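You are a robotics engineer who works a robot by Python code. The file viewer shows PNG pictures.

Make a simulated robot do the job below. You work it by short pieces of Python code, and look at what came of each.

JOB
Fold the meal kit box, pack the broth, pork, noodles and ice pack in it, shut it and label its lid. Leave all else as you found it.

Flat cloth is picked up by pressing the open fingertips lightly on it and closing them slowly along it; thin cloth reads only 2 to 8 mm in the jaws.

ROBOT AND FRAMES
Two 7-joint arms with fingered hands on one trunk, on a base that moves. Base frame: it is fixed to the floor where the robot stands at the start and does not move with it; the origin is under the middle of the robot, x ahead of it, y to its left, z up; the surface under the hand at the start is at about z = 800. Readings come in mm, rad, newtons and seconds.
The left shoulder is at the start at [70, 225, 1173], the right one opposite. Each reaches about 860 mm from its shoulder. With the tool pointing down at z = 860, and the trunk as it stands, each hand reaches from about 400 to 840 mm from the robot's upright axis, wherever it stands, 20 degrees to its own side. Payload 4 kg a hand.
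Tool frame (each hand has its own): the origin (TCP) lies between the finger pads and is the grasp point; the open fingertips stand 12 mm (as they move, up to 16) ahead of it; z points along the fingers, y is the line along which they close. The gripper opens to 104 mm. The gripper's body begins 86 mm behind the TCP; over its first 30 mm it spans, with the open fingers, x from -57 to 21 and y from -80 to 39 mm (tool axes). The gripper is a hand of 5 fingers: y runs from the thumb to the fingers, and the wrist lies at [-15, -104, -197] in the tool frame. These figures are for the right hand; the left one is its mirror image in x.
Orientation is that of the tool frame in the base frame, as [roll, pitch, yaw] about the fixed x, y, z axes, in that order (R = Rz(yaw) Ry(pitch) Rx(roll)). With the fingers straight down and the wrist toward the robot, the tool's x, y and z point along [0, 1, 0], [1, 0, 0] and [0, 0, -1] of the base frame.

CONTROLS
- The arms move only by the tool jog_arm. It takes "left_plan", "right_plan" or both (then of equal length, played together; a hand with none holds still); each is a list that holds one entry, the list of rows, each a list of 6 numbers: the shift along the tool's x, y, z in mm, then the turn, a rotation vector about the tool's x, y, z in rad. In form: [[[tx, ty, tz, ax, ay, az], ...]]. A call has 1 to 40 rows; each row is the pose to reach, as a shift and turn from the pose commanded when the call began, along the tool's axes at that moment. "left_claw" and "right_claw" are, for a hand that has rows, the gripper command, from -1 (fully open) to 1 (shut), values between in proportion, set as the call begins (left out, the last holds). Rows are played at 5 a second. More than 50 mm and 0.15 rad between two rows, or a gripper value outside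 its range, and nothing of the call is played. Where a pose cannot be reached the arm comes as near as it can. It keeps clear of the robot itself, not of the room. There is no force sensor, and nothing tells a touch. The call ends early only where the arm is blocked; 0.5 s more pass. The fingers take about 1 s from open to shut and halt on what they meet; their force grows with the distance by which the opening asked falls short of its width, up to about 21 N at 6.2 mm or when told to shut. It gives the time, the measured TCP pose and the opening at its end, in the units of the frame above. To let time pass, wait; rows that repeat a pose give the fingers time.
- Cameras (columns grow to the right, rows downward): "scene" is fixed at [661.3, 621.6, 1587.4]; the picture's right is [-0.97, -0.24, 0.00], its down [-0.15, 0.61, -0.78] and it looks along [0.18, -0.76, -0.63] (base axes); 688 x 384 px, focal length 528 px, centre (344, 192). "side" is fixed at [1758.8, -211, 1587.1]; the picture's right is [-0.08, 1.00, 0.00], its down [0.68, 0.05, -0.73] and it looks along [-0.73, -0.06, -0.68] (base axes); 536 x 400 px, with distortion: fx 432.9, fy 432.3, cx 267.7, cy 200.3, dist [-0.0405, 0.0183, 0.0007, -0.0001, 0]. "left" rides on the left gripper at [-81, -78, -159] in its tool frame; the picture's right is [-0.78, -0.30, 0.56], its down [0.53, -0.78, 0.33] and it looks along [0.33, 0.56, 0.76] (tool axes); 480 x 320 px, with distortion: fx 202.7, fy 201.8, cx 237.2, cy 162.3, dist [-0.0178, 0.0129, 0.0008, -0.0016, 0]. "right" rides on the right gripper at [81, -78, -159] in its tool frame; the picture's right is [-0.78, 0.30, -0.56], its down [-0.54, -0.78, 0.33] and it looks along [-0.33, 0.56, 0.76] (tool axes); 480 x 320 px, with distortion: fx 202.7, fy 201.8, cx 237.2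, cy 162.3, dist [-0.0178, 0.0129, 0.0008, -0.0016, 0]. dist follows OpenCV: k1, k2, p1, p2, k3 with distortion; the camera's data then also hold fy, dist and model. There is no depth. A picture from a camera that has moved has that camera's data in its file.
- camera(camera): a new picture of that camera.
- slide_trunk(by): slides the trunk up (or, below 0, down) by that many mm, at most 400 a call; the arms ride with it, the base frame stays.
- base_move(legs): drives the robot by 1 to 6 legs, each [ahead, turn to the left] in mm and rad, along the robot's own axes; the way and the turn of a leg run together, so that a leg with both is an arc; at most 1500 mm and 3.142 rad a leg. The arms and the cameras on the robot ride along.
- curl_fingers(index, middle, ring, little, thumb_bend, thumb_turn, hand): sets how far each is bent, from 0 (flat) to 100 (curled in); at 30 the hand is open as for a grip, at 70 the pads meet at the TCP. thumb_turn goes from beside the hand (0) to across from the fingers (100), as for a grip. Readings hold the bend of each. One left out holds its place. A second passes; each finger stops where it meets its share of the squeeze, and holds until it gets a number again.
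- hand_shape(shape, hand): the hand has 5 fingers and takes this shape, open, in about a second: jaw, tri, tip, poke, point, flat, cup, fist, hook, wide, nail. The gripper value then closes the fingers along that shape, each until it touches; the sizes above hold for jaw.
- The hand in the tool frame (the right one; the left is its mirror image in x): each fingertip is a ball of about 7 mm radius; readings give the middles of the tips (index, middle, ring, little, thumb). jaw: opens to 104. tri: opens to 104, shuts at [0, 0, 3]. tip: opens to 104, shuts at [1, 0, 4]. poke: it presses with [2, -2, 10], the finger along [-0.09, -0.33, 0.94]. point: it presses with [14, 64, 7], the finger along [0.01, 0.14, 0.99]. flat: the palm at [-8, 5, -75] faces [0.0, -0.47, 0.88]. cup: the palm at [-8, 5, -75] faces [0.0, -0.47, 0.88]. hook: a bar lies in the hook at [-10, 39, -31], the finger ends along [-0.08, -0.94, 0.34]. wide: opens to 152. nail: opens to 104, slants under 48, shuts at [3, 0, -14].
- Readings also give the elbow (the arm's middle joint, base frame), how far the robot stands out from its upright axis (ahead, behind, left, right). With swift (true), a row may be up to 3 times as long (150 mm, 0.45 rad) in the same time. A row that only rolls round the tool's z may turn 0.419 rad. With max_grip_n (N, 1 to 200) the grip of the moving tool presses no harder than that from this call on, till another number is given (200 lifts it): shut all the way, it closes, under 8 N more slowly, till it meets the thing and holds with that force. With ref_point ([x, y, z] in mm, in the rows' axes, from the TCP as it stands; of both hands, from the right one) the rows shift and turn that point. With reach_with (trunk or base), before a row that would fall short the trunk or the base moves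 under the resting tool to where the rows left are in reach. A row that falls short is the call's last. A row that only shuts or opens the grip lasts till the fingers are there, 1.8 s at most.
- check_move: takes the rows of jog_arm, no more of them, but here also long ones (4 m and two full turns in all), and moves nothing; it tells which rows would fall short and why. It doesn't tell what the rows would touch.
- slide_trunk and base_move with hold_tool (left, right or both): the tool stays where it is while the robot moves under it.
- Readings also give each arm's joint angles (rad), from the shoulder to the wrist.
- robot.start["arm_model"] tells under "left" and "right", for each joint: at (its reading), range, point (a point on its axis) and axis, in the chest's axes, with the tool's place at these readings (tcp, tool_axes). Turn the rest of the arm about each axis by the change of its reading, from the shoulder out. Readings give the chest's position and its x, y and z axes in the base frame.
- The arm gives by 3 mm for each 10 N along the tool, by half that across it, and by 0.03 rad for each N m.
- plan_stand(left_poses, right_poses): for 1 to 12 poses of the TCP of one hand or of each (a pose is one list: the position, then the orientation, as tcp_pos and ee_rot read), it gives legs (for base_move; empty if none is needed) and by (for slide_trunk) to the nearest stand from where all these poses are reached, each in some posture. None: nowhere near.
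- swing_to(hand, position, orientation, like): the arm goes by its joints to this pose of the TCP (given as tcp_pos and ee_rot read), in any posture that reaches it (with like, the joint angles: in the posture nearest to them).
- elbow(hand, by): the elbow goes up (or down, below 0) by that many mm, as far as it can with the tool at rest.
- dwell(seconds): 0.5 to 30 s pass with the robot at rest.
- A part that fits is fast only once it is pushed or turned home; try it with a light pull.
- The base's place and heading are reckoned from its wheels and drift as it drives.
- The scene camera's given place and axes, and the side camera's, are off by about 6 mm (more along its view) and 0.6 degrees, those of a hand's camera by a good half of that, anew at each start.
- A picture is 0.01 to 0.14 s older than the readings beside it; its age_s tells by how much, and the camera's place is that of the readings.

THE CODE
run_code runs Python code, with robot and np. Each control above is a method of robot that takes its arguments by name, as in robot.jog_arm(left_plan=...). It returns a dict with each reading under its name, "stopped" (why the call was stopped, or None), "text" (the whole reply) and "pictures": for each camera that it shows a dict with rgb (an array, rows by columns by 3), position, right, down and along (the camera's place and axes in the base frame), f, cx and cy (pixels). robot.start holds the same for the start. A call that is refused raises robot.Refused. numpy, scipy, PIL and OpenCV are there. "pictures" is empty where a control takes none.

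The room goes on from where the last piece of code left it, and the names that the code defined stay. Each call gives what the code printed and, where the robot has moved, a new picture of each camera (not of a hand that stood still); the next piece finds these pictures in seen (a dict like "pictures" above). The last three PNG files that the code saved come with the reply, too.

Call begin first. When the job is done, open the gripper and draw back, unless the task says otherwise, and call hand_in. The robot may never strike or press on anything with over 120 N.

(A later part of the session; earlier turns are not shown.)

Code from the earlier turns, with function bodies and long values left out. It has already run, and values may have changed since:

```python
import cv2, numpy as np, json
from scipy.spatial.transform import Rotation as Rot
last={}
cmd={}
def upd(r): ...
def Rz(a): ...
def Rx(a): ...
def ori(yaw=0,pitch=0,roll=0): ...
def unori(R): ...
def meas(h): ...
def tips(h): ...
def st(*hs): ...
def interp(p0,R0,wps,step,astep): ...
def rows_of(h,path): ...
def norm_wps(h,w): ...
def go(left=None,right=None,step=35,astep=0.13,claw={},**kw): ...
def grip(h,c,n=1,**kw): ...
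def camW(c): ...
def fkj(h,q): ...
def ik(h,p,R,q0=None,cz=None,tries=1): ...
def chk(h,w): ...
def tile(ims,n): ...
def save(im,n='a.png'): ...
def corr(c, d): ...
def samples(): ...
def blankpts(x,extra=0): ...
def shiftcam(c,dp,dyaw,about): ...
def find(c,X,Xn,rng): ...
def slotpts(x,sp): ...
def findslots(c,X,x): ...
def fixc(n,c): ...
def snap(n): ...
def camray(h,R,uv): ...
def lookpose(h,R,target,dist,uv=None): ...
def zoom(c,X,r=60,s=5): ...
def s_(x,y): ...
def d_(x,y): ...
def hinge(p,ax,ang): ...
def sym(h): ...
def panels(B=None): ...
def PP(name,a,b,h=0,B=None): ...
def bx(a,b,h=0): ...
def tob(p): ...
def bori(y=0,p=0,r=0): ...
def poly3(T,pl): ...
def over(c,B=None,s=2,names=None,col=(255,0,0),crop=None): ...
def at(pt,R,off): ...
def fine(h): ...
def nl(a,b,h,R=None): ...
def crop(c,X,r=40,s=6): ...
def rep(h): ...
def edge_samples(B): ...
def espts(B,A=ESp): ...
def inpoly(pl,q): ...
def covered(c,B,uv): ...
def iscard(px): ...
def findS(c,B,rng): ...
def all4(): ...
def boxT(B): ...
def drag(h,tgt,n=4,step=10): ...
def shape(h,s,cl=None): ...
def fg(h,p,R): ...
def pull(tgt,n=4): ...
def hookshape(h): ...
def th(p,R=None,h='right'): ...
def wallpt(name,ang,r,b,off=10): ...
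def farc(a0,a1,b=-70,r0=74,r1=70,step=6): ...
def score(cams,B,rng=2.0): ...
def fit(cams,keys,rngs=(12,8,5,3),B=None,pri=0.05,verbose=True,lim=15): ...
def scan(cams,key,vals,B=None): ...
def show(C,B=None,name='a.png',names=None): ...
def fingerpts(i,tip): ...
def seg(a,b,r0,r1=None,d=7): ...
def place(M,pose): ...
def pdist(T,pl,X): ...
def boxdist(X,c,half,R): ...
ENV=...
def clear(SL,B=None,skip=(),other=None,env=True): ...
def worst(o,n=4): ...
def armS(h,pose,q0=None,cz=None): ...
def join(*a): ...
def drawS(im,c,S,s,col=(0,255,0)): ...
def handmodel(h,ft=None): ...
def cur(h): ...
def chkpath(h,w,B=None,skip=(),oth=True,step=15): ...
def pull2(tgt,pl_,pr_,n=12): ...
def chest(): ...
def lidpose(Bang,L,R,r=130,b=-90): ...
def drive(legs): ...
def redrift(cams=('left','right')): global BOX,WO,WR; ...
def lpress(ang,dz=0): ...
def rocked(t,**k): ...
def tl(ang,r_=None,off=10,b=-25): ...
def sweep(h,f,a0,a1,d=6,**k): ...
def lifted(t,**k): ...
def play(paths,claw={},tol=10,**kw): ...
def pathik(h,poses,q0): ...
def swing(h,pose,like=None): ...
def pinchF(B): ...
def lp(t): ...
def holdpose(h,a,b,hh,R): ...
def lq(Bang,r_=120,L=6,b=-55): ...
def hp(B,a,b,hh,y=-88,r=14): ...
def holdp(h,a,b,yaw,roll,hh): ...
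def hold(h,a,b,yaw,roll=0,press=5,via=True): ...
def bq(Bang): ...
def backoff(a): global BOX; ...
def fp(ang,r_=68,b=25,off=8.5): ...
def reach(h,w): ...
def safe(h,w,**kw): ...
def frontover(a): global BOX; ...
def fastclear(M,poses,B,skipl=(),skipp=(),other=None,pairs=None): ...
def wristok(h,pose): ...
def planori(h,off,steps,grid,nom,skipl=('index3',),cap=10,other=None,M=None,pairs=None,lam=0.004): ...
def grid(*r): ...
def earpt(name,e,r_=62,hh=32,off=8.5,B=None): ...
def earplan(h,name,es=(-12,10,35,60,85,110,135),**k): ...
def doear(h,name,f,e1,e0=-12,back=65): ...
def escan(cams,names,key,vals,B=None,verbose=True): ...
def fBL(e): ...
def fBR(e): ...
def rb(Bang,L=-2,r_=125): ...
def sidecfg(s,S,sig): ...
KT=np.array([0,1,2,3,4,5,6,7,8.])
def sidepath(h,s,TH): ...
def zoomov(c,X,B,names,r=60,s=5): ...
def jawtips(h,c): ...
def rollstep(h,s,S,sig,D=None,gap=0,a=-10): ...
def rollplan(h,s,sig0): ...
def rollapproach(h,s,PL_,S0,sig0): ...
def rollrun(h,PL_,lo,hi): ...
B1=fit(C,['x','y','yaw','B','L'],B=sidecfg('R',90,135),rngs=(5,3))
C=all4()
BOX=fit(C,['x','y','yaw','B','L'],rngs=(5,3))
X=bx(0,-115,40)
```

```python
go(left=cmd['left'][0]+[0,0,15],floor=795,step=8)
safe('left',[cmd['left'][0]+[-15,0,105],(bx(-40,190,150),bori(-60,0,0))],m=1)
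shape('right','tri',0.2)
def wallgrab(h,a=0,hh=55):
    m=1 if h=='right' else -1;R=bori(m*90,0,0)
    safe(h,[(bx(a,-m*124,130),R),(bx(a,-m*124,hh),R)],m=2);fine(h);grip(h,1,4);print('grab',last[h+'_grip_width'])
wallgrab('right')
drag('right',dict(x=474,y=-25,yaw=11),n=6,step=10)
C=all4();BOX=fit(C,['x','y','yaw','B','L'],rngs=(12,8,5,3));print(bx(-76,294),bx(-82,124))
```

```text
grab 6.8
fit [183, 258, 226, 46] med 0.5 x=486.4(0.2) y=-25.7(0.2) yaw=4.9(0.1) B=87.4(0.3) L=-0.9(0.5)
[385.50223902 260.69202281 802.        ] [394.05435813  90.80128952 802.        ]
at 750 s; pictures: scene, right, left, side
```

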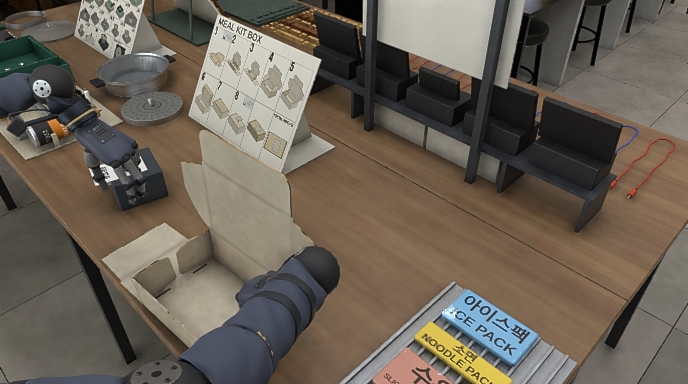

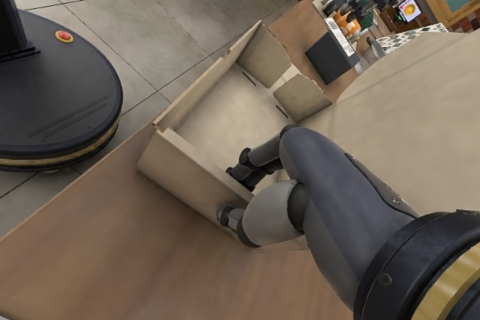

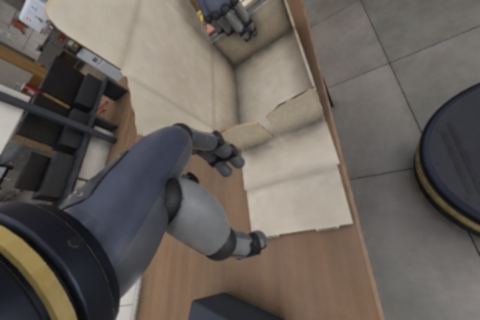

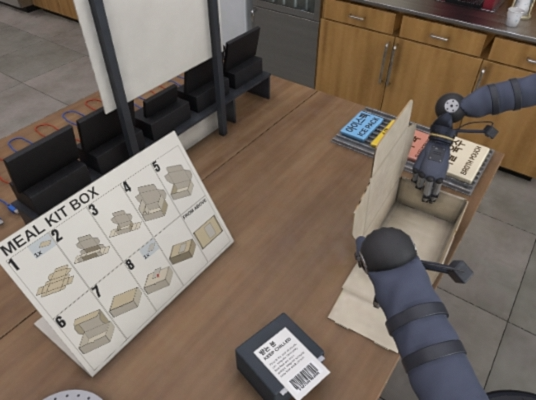

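```python
drag('right',dict(x=464,y=-25,yaw=9.5),n=3,step=8)
grip('right',0.2,3)
C=all4();BOX=fit(C,['x','y','yaw','B','L'],rngs=(12,8,5,3));print(bx(-76,294),bx(-82,124))
for n in('BL','FL'): BOX=escan(C,[n],n,np.arange(70,110,1.))
BOX=escan(C,['F','FL'],'F',np.arange(70,100,1.))
X=bx(0,124,40);save(tile([zoomov(c,X,BOX,['FL','BL'],r,s) for c,r,s in zip(C,(60,60,75,75),(5,5,4,4))],2))
```

```text
fit [215, 199, 146, 64] med 0.49 x=467.2(0.2) y=-23.2(0.2) yaw=8.3(0.1) B=87.8(0.3) L=-2.0(0.4)
[349.35992002 256.69797132 802.        ] [368.09043512  87.62648407 802.        ]
BL 89.0 peak 1.14
FL 89.0 peak 1.24
F 85.0 peak 1.32
at 753 s; pictures: scene, right, side, a.png
```

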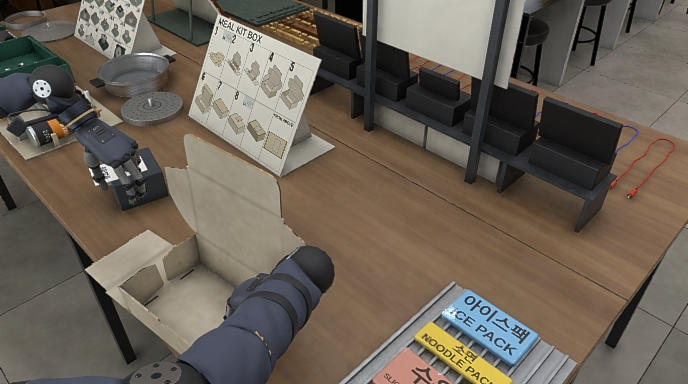

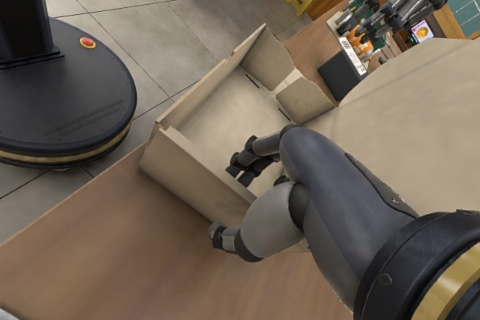

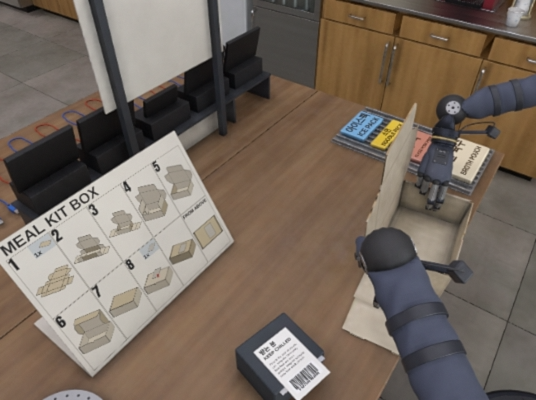

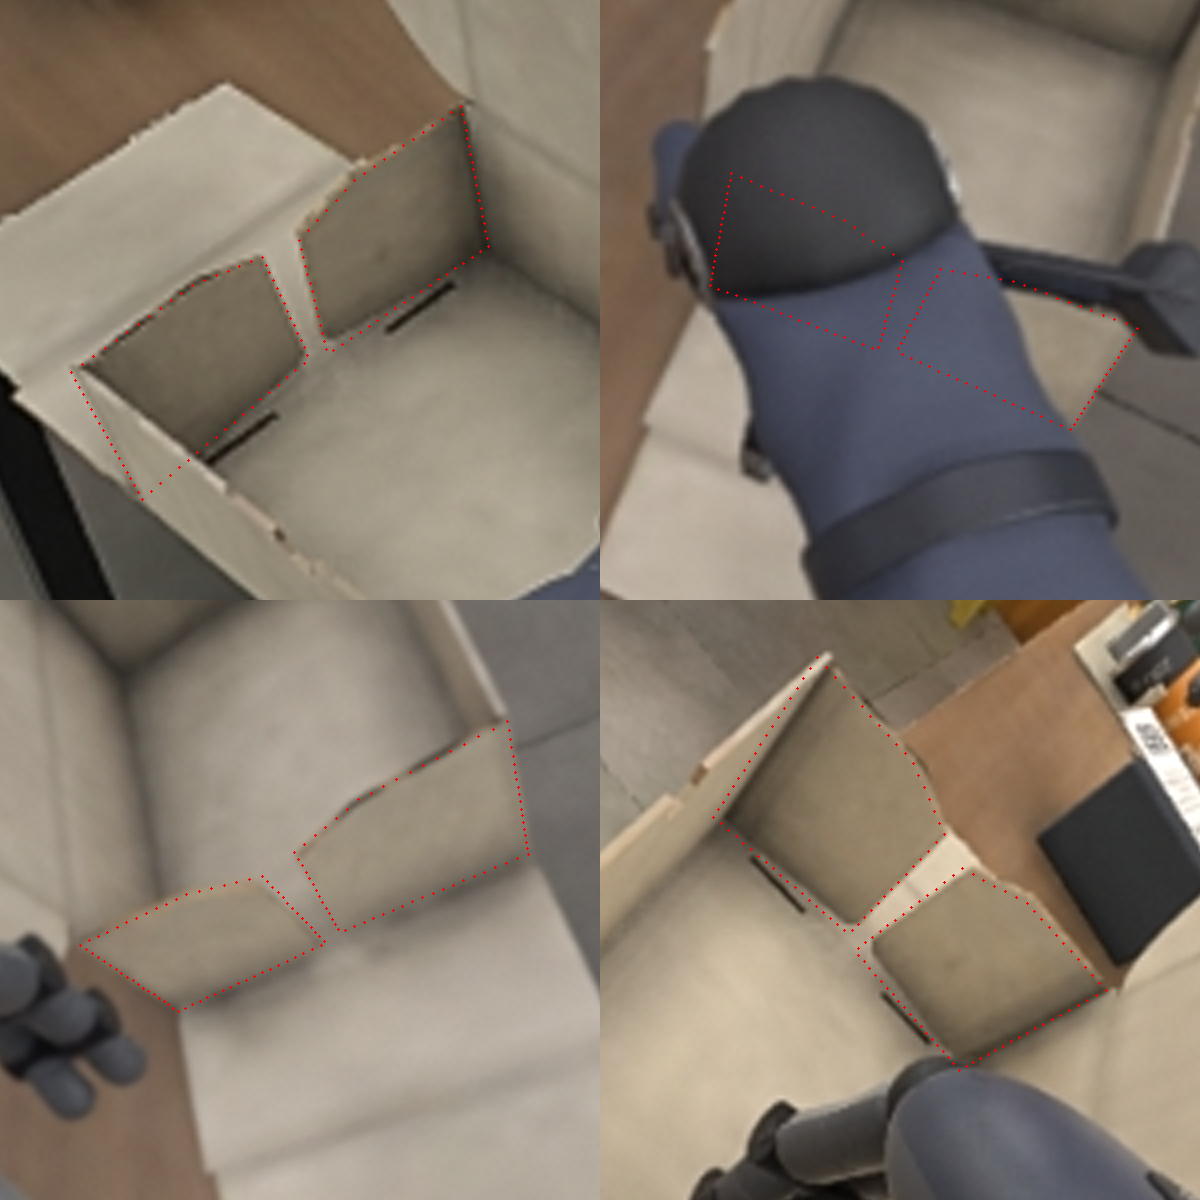

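```python
safe('right',cmd['right'][0]+[0,0,55],m=1)
grip('right',-0.25,3)
safe('right',holdp('right',5,-55,88,-8,100),m=1);hold('right',8,-53,88,-8,press=6)
safe('left',(bx(-20,300,120),bori(-40,20,0)))
THL=hookshape('left')[4];ML=handmodel('left');print(THL)
fs=sidepath('left','L',THL);q=last['left_joint angles']
for t in KT:
    pose,B=fs(t);e,q,A=armS('left',pose,q0=q);print(t,e,worst(clear(join(place(ML,pose),A),B,skip=(('thumb3','IL'),),other=cur('right')),4))
```

```text
hold [1.5 1.1 6.7] [[7.1, -13.7, 8.3], [24.5, -11.6, 11.6], [13.1, -93.8, 10.1]]
[ -1.5 -28.9 -14.9]
0.0 0.0 thumb2/IL:7 thumb3/table:14 index3/IL:16 index2/IL:16
1.0 0.0 thumb2/IL:9 ring2/IL:15 ring3/IL:15 middle3/IL:18
2.0 0.0 ring2/IL:12 ring3/IL:12 thumb2/IL:14 middle3/IL:16
3.0 0.0 ring2/IL:12 ring3/IL:12 index3/IL:13 middle3/IL:15
4.0 0.0 index3/IL:15 index2/IL:15 ring2/IL:16 ring3/IL:16
5.0 0.0 thumb2/IL:13 index3/IL:19 index2/IL:19 middle3/IL:20
6.0 0.0 thumb2/IL:7 index3/IL:23 index2/IL:23 middle3/IL:24
7.0 0.0 thumb2/IL:2 middle3/IL:27 middle2/IL:27 index3/IL:27
8.0 0.0 thumb2/IL:-2 middle1/other:-2 middle2/other:-1 index1/other:0
at 766 s; pictures: scene, right, left, side
```

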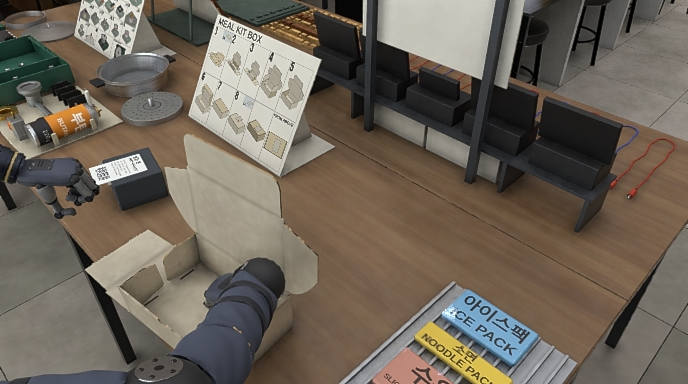

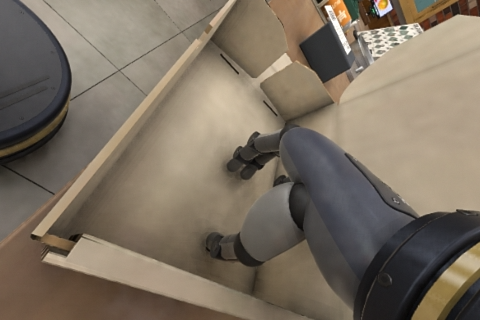

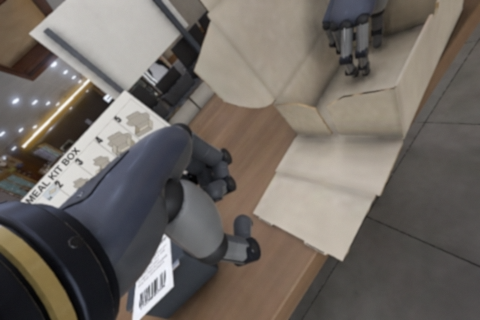

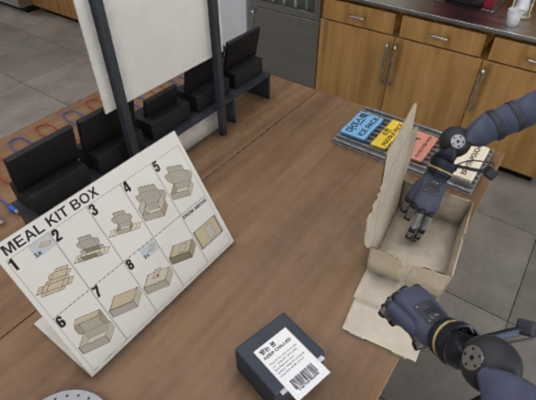

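```python
p,R=fs(0,12)[0];dv=Rz(BOX['yaw'])@np.array([-.707,.707,0])
safe('left',[(p+dv*30+[0,0,60],R),(p+dv*30,R)]);fine('left')
safe('left',(p,R),m=0,step=8,floor=780)
reach('left',[fs(t)[0] for t in KT[1:]])
sweep('left',lambda t:fs(t)[0],0,3,d=0.25,floor=780)
C=all4();B1=fit(C,['x','y','yaw','SL','PL'],B=fs(3)[1],rngs=(14,8,5,3));print(rep('left'),rep('right'))
if B1['SL']>35:
    BOX.update(x=B1['x'],y=B1['y'],yaw=B1['yaw'])
    sweep('left',lambda t:fs(t)[0],3,5,d=0.2)
    C=all4();B1=fit(C,['x','y','yaw','B','L'],B=fs(5)[1],rngs=(5,3));print(rep('left'),rep('right'))
    B1=escan(C,['SL','IL'],'SL',np.arange(70,100,1.),B1)
```

```text
fit [236, 211, 228, 68] med 0.69 x=465.5(0.1) y=-24.6(0.1) yaw=7.7(0.1) SL=43.4(0.1) PL=12.5(1.1)
[-1.5  0.9  1.1] [3.7 2.8 7. ]
fit [209, 208, 155, 34] med 0.61 x=465.8(0.1) y=-24.4(0.1) yaw=8.0(0.1) B=86.9(0.4) L=-0.9(0.5)
[-0.5  2.4  0.5] [3.7 2.9 7. ]
SL 91.0 peak 1.25
at 776 s; pictures: scene, left, side
```

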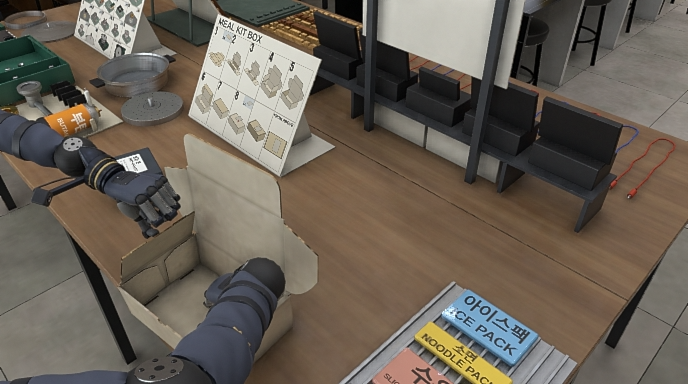

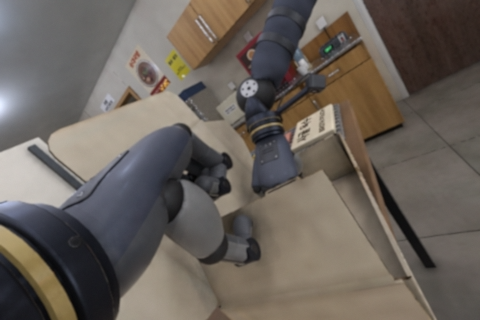

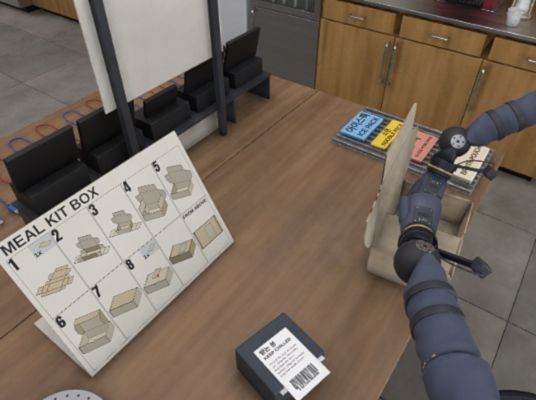

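```python
import inspect
for t0,t1 in((5,6),(6,7),(7,7.5)):
    sweep('left',lambda t:fs(t)[0],t0,t1,d=0.2);print(t1,rep('left'),rep('right'))
C=all4()
B=fs(7.5)[1]
```

```text
6 [-1.2  1.8  1.2] [3.7 2.8 7. ]
7 [-0.7 -0.2  1.6] [3.6 2.7 7. ]
7.5 [-1.5  0.5  1.1] [3.8 2.7 7. ]
at 780 s; pictures: scene, left, side
```

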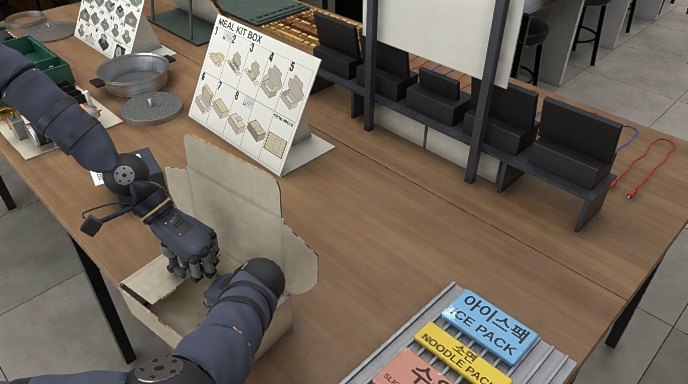

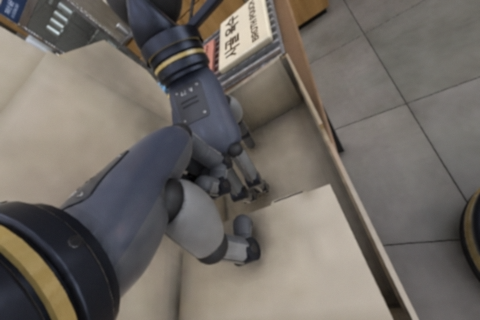

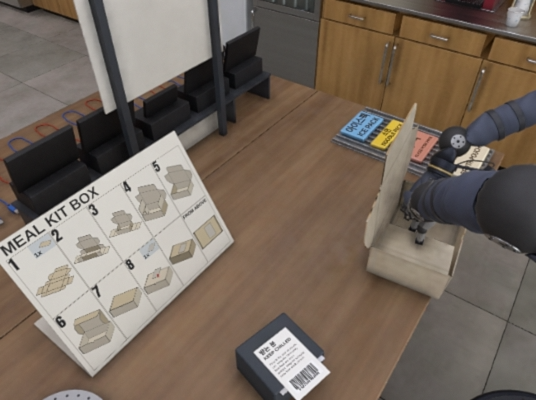

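```python
sweep('left',lambda t:fs(t)[0],7.5,3.3,d=0.3)
Rzb=Rot.from_euler('z',BOX['yaw'],degrees=True).as_matrix()
p,R=cmd['left'];w=[(p+Rzb@[0,40,15],R)]
reach('left',w);go(left=w)
C=all4()
best=None
B=sidecfg('L',64,42)
B=escan(C[:2]+C[3:],['SL'],'SL',np.arange(40,90,1.),B)
for it in range(2):
    B=escan(C,['IL'],'IL',np.arange(0,50,1.),B)
B=fit(C,['x','y','yaw','SL','PL','IL'],B=B,rngs=(5,3))
show(C,B)
```

```text
SL 69.0 peak 1.12
IL 21.0 peak 1.35
IL 21.0 peak 1.35
fit [189, 189, 239, 41] med 0.56 x=466.0(0.1) y=-24.3(0.1) yaw=8.1(0.1) SL=60.7(0.9) PL=30.7(12.4) IL=22.5(12.9)
at 785 s; pictures: scene, left, side, a.png
```

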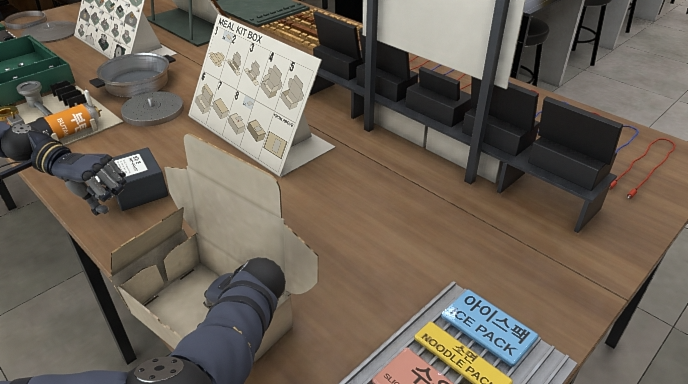

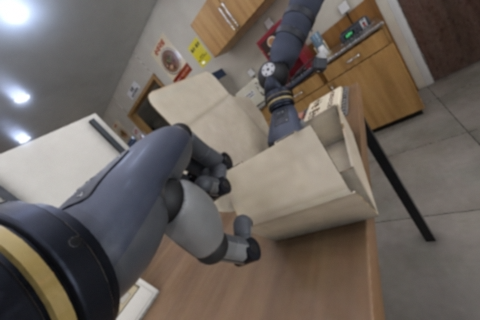

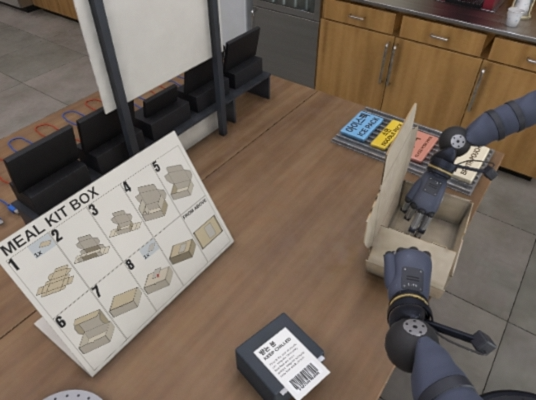

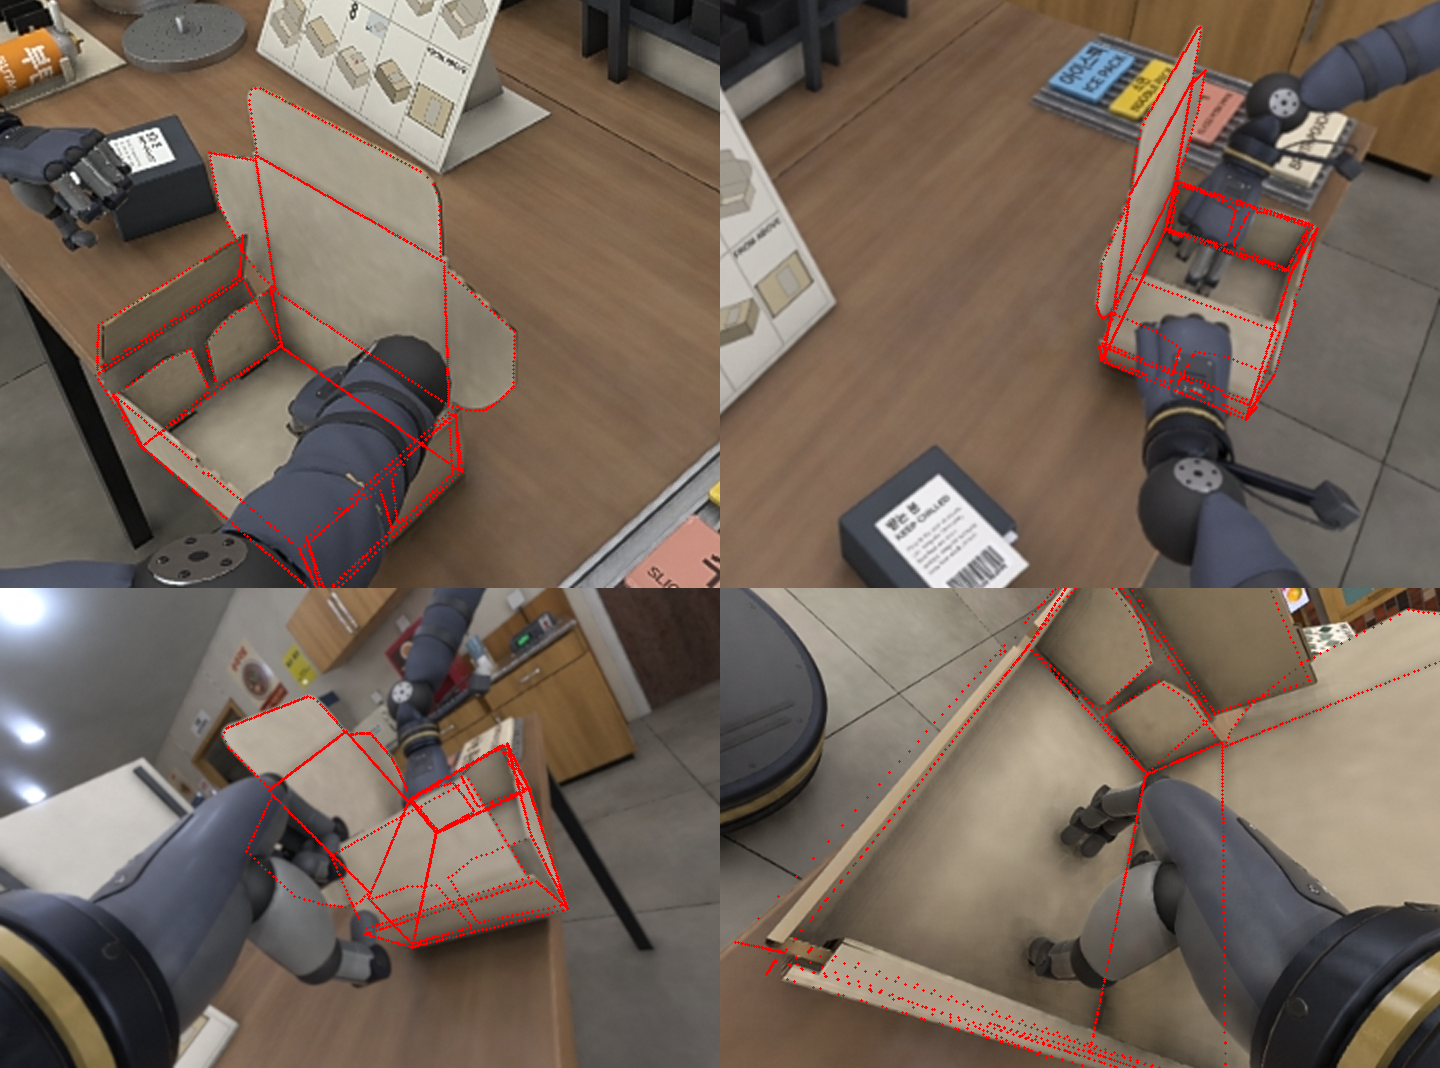

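```python
BOX.update(B)
shape('left','jaw',-1)
RPL=rollplan('left','L',53)
for sig,pose,c,B_,info in RPL: print(sig,pose[0].round(),round(c,2),np.round(info,1))
print(st())
```

```text
53 [440.  84. 900.] -0.44 [89.1 50.1 62.6 62. ]
68 [441.  79. 894.] -0.37 [85.5 39.  61.2 62.6]
80 [442.  75. 888.] -0.37 [85.5 30.3 62.9 61.4]
92 [442.  74. 882.] -0.28 [80.7 21.2 61.3 62. ]
104 [442.  74. 874.] -0.21 [77.1 14.6 60.2 58.6]
115 [442.  74. 866.] -0.14 [73.5  9.5 60.1 54.1]
125 [442.  76. 858.] -0.05 [69.1  5.  60.2 50. ]
135 [441.  79. 852.] 0.07 [62.8  1.9 59.2 45.2]
144 [441.  82. 846.] 0.2 [55.9  0.1 57.8 40.9]
152 [440.  85. 842.] 0.33 [49.2 -1.3 56.5 37.5]
160 [440.  89. 840.] 0.46 [42.2 -3.6 55.2 35.7]
167 [439.  92. 838.] 0.59 [35.9 -5.1 54.1 34. ]
173 [439.  94. 837.] 0.69 [30.3 -5.6 53.1 32.6]
178 [439.  97. 836.] 0.78 [25.7 -5.3 52.3 31.5]
left p [429.2 193.3 954.6] ori [-66.5  38.7  -0.1] err [-2.8  0.8  0.8] [-0.1  0.   0.2] w 94.9 q [ 1.1   1.23 -1.47  1.92 -0.28  0.41  1.48]
right p [490.4 -70.6 815.7] ori [96.2  0.9 -8.2] err [3.4 3.3 7. ] [-0.1 -0.2 -0.2] w 60.8 q [ 1.47  0.58 -1.98  1.35 -0.84  0.71  1.7 ]
None
at 787 s; pictures: scene, left, side
```

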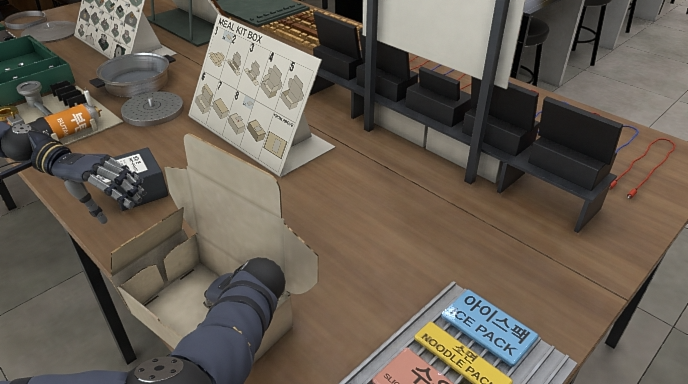

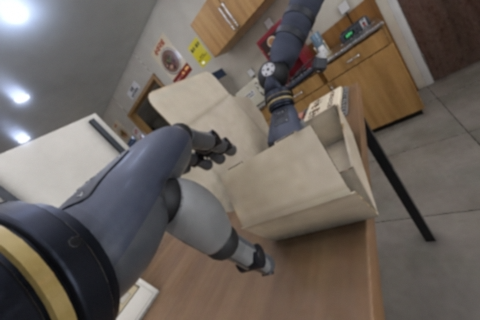

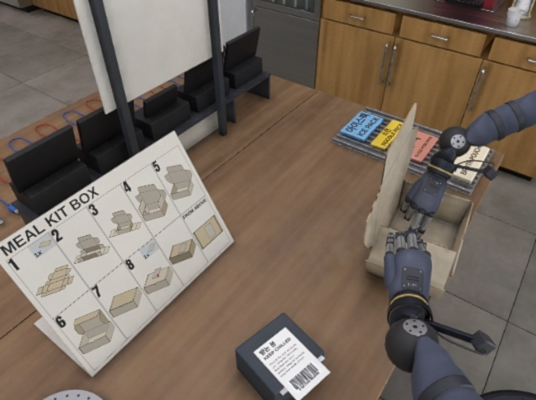

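```python
print(ENV)
h='left';s='L';m=-1
sig,(p,R),c,B_,info=RPL[0];off=jawtips(h,c)[:2].mean(0)*[0,1,1]
S0=BOX['SL'];sig0=BOX['PL']+BOX['IL']
w=[at(PP('I'+s,-10,-m*(213.5+info[2]),-8.5-g,sidecfg(s,S,np.interp(S,[S0,90],[sig0,sig]))),R,off) for S,g in((S0,25),(S0,6),(S0+(90-S0)*.33,0),(S0+(90-S0)*.66,0),(90,0))]
M=handmodel(h)
for pose in w+[x[1] for x in RPL]:
    o=clear(place(M,pose),BOX,(),cur('right'))
    print(pose[0].round(),worst({k:v for k,v in o.items() if k[1] not in('SL','IL','PL','FL','BL')},5))
print(chk(h,w+[x[1] for x in RPL]))
```

```text
{'table': (array([983., 200., 780.]), array([600., 750.,  20.]), array([[ 0.99974261, -0.02268733,  0.        ],
       [ 0.02268733,  0.99974261,  0.        ],
       [ 0.        ,  0.        ,  1.        ]])), 'disp': (array([544., 427., 838.]), array([66., 61., 40.]), array([[ 0.9781476 ,  0.20791169,  0.        ],
       [-0.20791169,  0.9781476 , -0.        ],
       [-0.        ,  0.        ,  1.        ]])), 'label': (array([485., 440., 877.]), array([22., 39.,  2.]), array([[ 0.9781476 ,  0.20791169,  0.        ],
       [-0.20791169,  0.9781476 , -0.        ],
       [-0.        ,  0.        ,  1.        ]])), 'tray': (array([ 644., -408.,  808.]), array([220., 128.,   8.]), array([[ 0.99974261, -0.02268733,  0.        ],
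       [ 0.02268733,  0.99974261,  0.        ],
       [ 0.        ,  0.        ,  1.        ]])), 'packs': (array([ 644., -412.,  822.]), array([215.,  98.,  22.]), array([[ 0.99974261, -0.02268733,  0.        ],
       [ 0.02268733,  0.99974261,  0.        ],
       [ 0.        ,  0.        ,  1.        ]])), 'card': (array([899.58903126, 441.76968267, 936.01643115]), array([213., 153.,   4.]), array([[-0.03734354,  0.4739332 ,  0.8797686 ],
       [ 0.99919834,  0.0049988 ,  0.03972011],
       [ 0.0144269 ,  0.88054661, -0.47373994]])), 'cardfoot': (array([925., 440., 801.]), array([ 95., 213.,   2.]), array([[ 0.99939083, -0.0348995 ,  0.        ],
       [ 0.0348995 ,  0.99939083,  0.        ],
       [ 0.        ,  0.        ,  1.        ]]))}
[427. 176. 917.] little3/WL:50 little2/WL:51 wrist/label:51 little1/WL:56 wrist/disp:59
[430. 159. 909.] wrist/label:43 little2/WL:49 little3/WL:49 little1/WL:50 wrist/disp:50
[434. 130. 909.] wrist/disp:47 wrist/label:48 little1/WL:48 little2/WL:49 little3/WL:49
[437. 107. 907.] palm/WL:45 little1/WL:46 little2/WL:49 little3/WL:49 little3/L:49
[440.  84. 900.] palm/WL:44 little1/WL:46 thumb3/table:46 thumb3/base:47 little2/WL:48
[440.  84. 900.] palm/WL:44 thumb3/table:46 little1/WL:46 thumb3/base:47 little2/WL:48
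[441.  79. 894.] palm/WL:44 little1/WL:46 little1/L:47 little3/L:48 little2/L:48
[442.  75. 888.] palm/WL:44 little1/WL:46 little1/L:46 little3/L:47 little2/L:47
[442.  74. 882.] palm/WL:44 palm/L:44 little1/L:46 little3/L:46 little1/WL:46
[442.  74. 874.] ring3/other:40 middle3/other:40 palm/L:44 palm/WL:44 little3/L:45
[442.  74. 866.] ring3/other:34 middle3/other:36 palm/L:43 little3/L:44 palm/WL:45
[442.  76. 858.] ring3/other:32 middle3/other:34 middle2/other:42 palm/L:42 little3/B:43
[441.  79. 852.] ring3/other:33 middle3/other:37 middle3/base:39 index3/base:40 middle2/other:40
[441.  82. 846.] middle3/base:32 index3/base:33 ring3/base:35 middle3/table:36 index3/table:36
[440.  85. 842.] middle3/base:27 index3/base:28 ring3/base:30 middle3/table:30 index3/table:31
[440.  89. 840.] middle3/base:22 index3/base:22 ring3/base:25 middle3/table:25 index3/table:26
[439.  92. 838.] middle3/base:18 index3/base:19 ring3/base:21 middle3/table:22 index3/table:23
[439.  94. 837.] middle3/base:16 index3/base:17 ring3/base:19 middle3/table:20 index3/table:21
[439.  97. 836.] middle3/base:16 index3/base:17 ring3/base:19 middle3/table:19 index3/table:20
every row is in reach
left fingertips at the last pose, as now bent (base frame): [[1148.0, 79.0, 827.0], [1141.0, 64.0, 826.0], [1134.0, 49.0, 830.0], [1128.0, 34.0, 849.0], [1254.0, 28.0, 840.0]]
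at 789 s; pictures: scene, side
```

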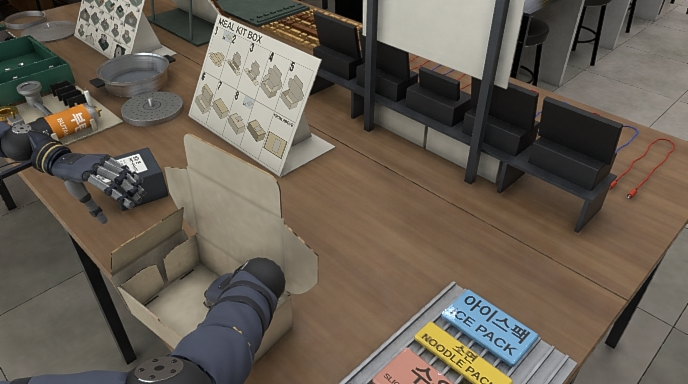

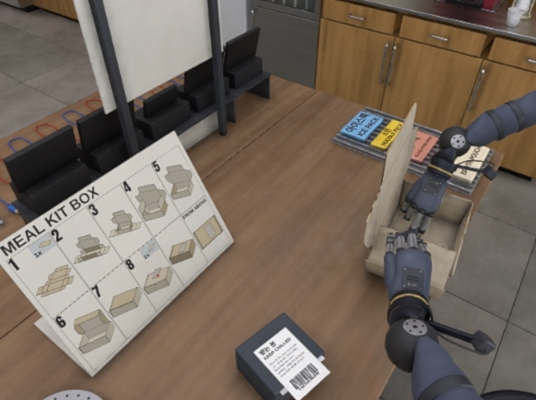

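```python
ok=True
for pose in w[:3]:
    e,q,A=armS('left',pose);o=clear(A,BOX);print(e,q,worst(o,3));ok&=min(o.values())>15
if ok:
    rollapproach('left','L',RPL,BOX['SL'],BOX['PL']+BOX['IL'])
    print(rep('left'),rep('right'),tob(tips('left')).round())
    C=all4();show(C,RPL[0][3])
```

```text
0.0 [ 0.91  1.04 -1.35  1.58 -0.1   0.87  1.15] forearm/label:52 forearm/disp:58 forearm/table:119
0.0 [ 0.9   0.99 -1.35  1.57 -0.12  0.83  1.15] forearm/label:48 forearm/disp:50 forearm/table:112
0.0 [ 0.9   0.94 -1.34  1.58 -0.14  0.77  1.17] forearm/disp:53 forearm/label:59 forearm/table:111
[ 1.7 -0.5 -1.5] [3.8 2.8 7. ] [[-14.  79. 128.]
 [  2.  79. 129.]
 [ 19.  82. 132.]
 [ 33.  92. 140.]
 [ -8. 136.  62.]]
at 798 s; pictures: scene, left, side, a.png
```

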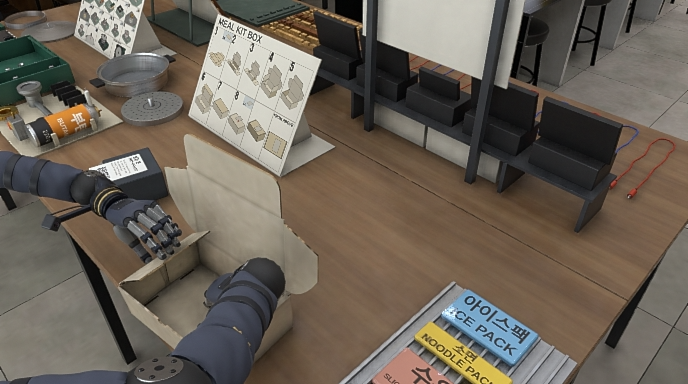

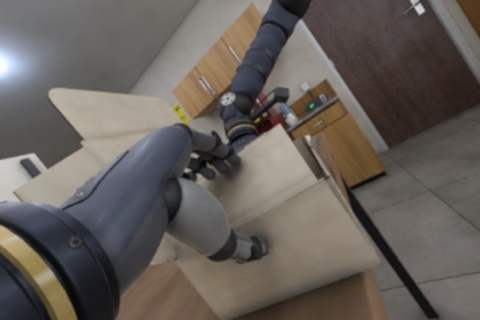

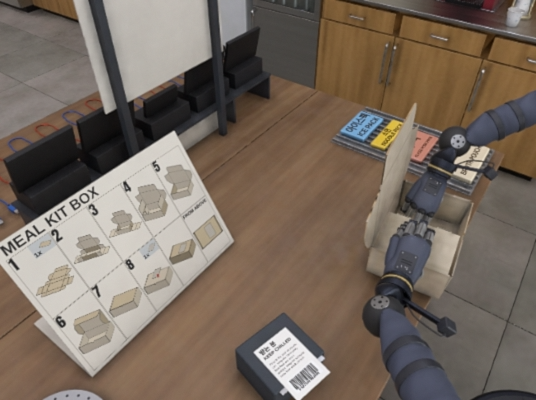

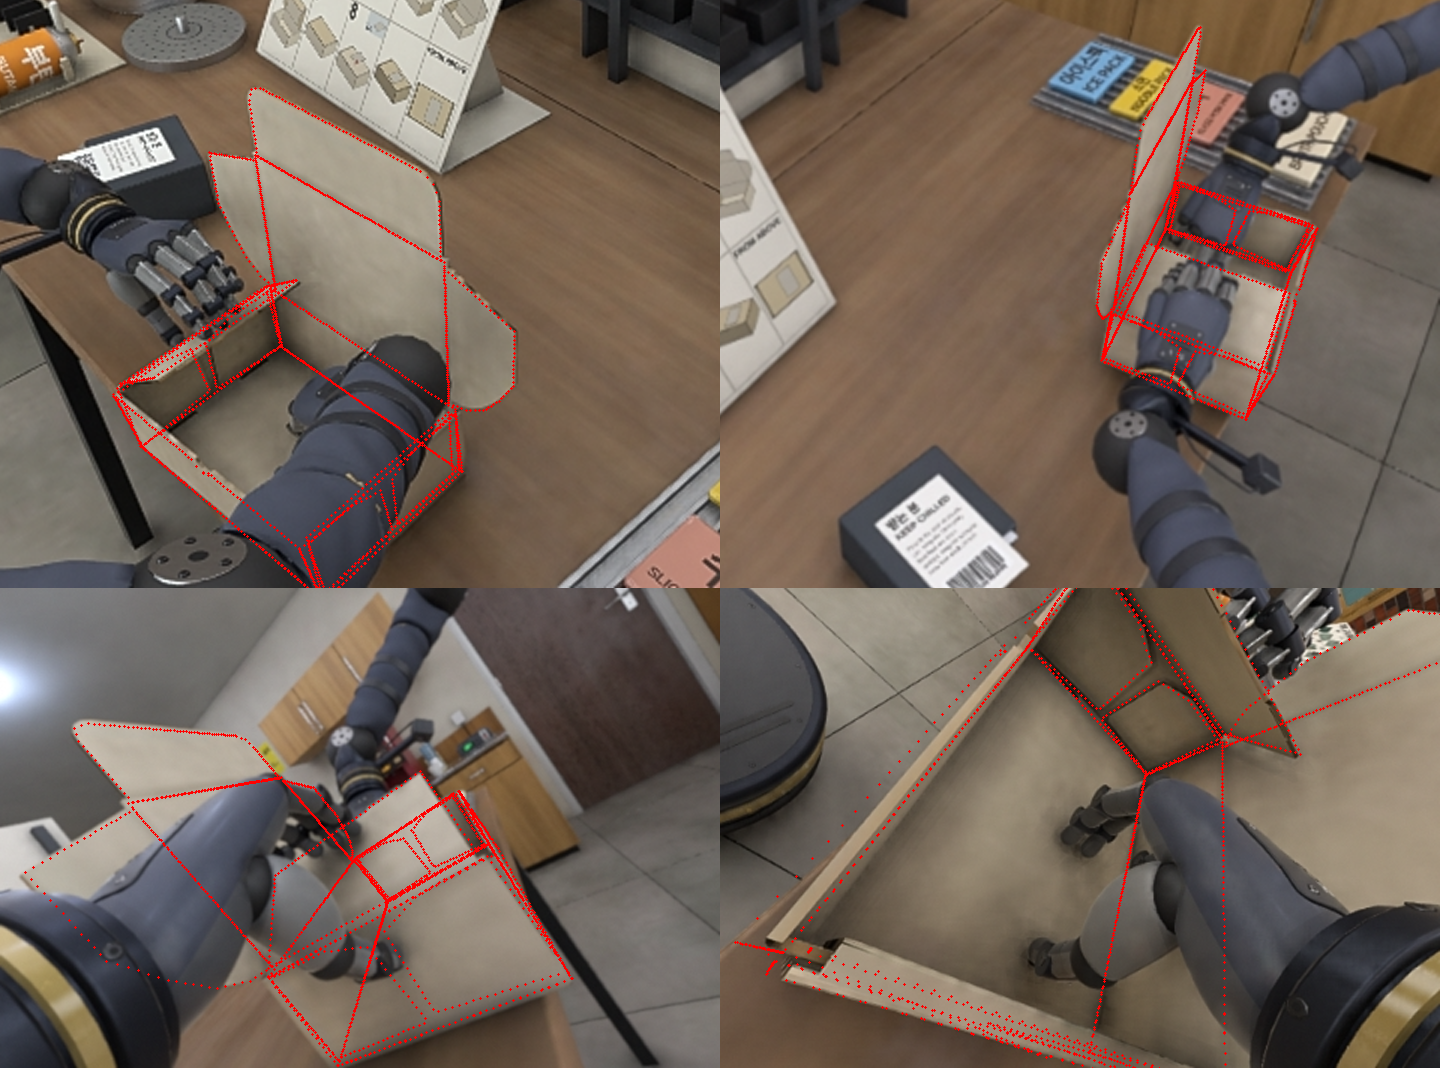

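```python
rollrun('left',RPL,53,145)
C=all4();show(C,RPL[8][3])
```

```text
68 w 69.6 70.5 idx [-15.  73. 115.] mid [  1.  71. 115.] th [ -9. 138.  63.] err [ 0.6  1.4 -0.5]
80 w 71.1 70.5 idx [-15.  62. 105.] mid [  1.  62. 104.] th [ -9. 138.  63.] err [ 0.5 -0.3  0.9]
92 w 63.2 65.7 idx [-15.  63.  89.] mid [ 3. 62. 88.] th [ -9. 136.  61.] err [ 1.4  0.6 -1.7]
104 w 66.9 62.1 idx [-15.  61.  77.] mid [ 2. 62. 77.] th [ -9. 139.  56.] err [ 1.1 -0.  -1. ]
115 w 46.5 58.5 idx [-16.  75.  65.] mid [ 1. 72. 66.] th [ -9. 131.  56.] err [0.5 1.4 0.7]
125 w 50.8 54.1 idx [-16.  71.  55.] mid [ 2. 69. 57.] th [ -9. 135.  50.] err [ 1.1 -1.2 -0.3]
135 w 47.2 47.8 idx [-15.  74.  45.] mid [ 1. 73. 47.] th [-10. 133.  46.] err [ 0.4 -1.2 -0.7]
144 w 39.2 40.9 idx [-15.  83.  40.] mid [ 2. 80. 40.] th [ -8. 134.  42.] err [ 1.  -0.4 -0. ]
at 805 s; pictures: scene, left, side, a.png
```

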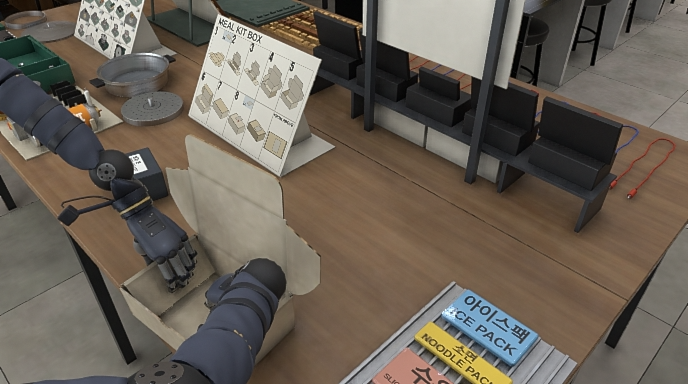

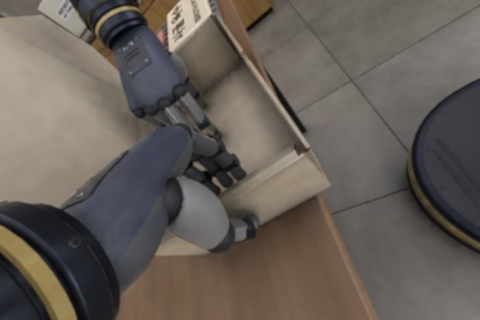

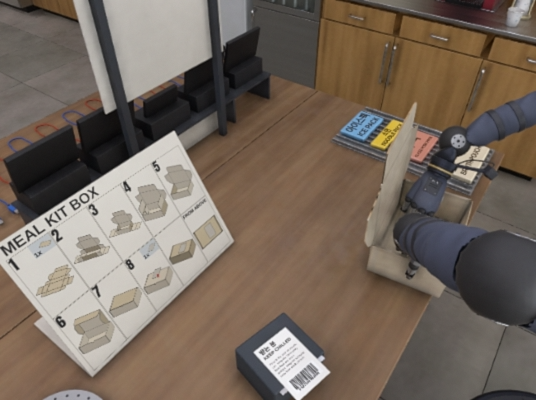

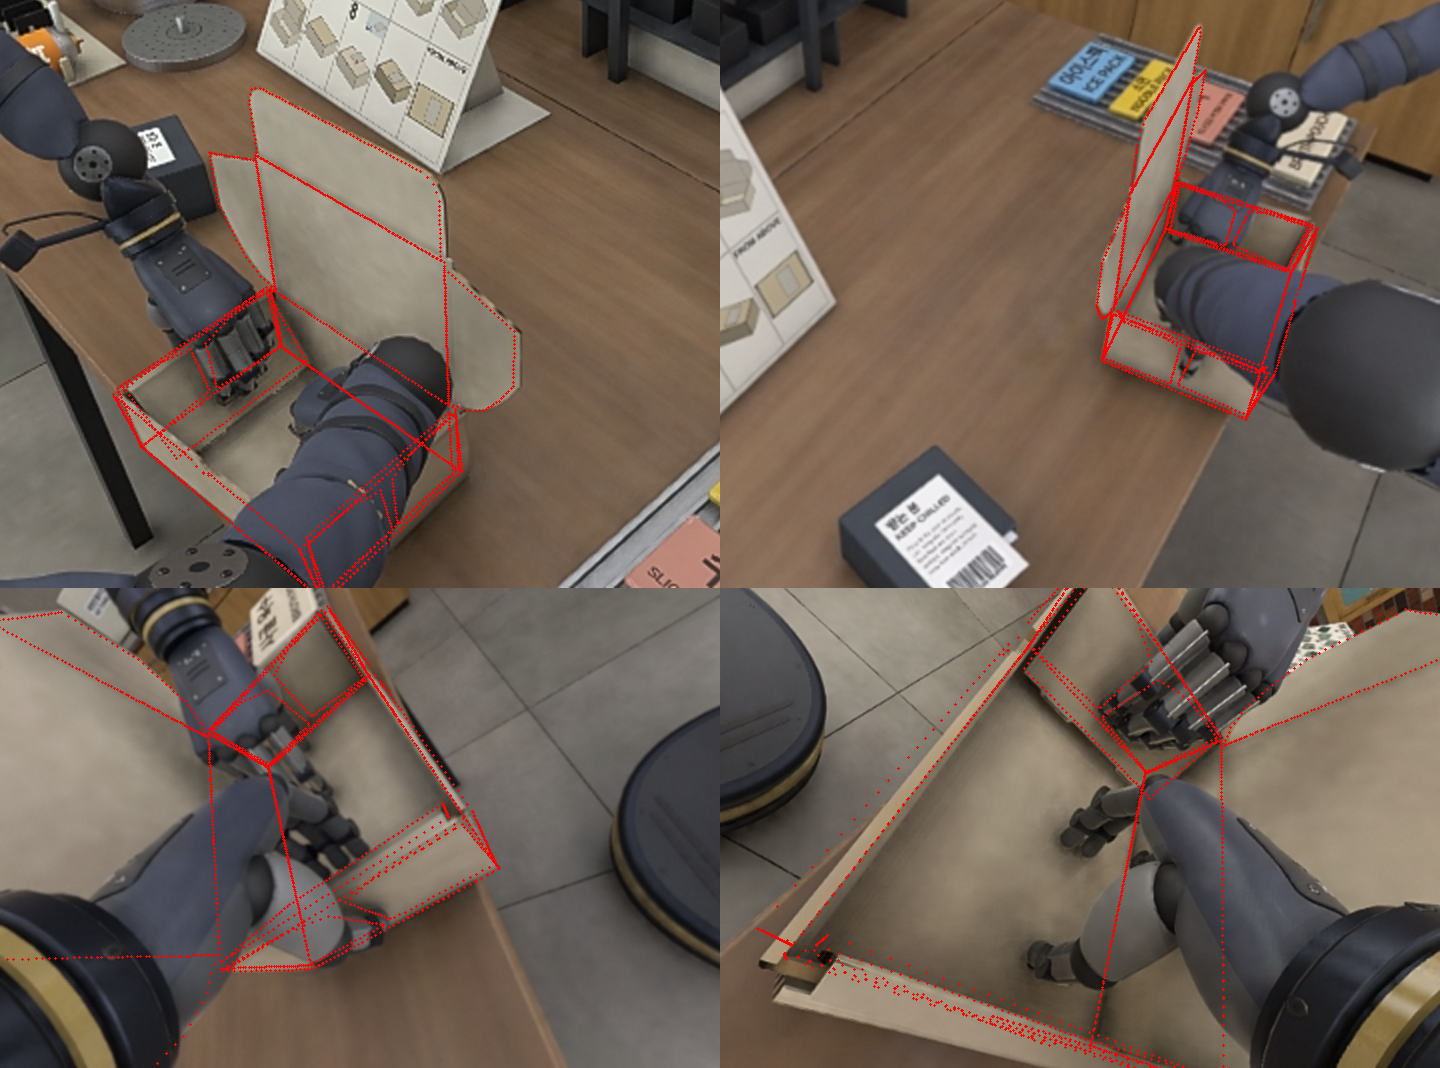

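```python
B=fit(C,['x','y','yaw'],B=RPL[8][3],rngs=(5,3))
BOX.update({k:B[k] for k in('x','y','yaw')})
RPL=rollplan('left','L',53)
rollrun('left',RPL,145,180)
grip('left',1,5);print(last['left_grip_width'],rep('left'),tob(tips('left')).round())
C=all4();show(C,sidecfg('L',90,180))
```

```text
fit [189, 242, 94, 51] med 0.53 x=468.3(0.1) y=-26.2(0.2) yaw=8.6(0.1)
152 w 33.3 34.2 idx [-16.  91.  36.] mid [ 1. 90. 37.] th [ -8. 136.  38.] err [1.  1.1 0.2]
160 w 28.6 27.2 idx [-15.  97.  34.] mid [ 2. 96. 35.] th [-10. 133.  37.] err [0.6 0.6 0.1]
167 w 22.8 20.9 idx [-16.  99.  33.] mid [ 1. 98. 34.] th [-10. 134.  38.] err [ 0.5 -2.   2.5]
173 w 22.6 15.3 idx [-15. 103.  31.] mid [  2. 102.  32.] th [ -9. 136.  36.] err [ 1.3 -0.8  2.5]
178 w 22.4 10.7 idx [-15. 103.  31.] mid [  1. 102.  33.] th [ -9. 136.  37.] err [ 1.1 -2.7  3.3]
22.4 [ 1.1 -2.6  3.2] [[-16. 103.  31.]
 [  1. 102.  32.]
 [ 17. 104.  36.]
 [ 34. 104.  49.]
 [ -9. 136.  37.]]
at 809 s; pictures: scene, left, side, a.png
```

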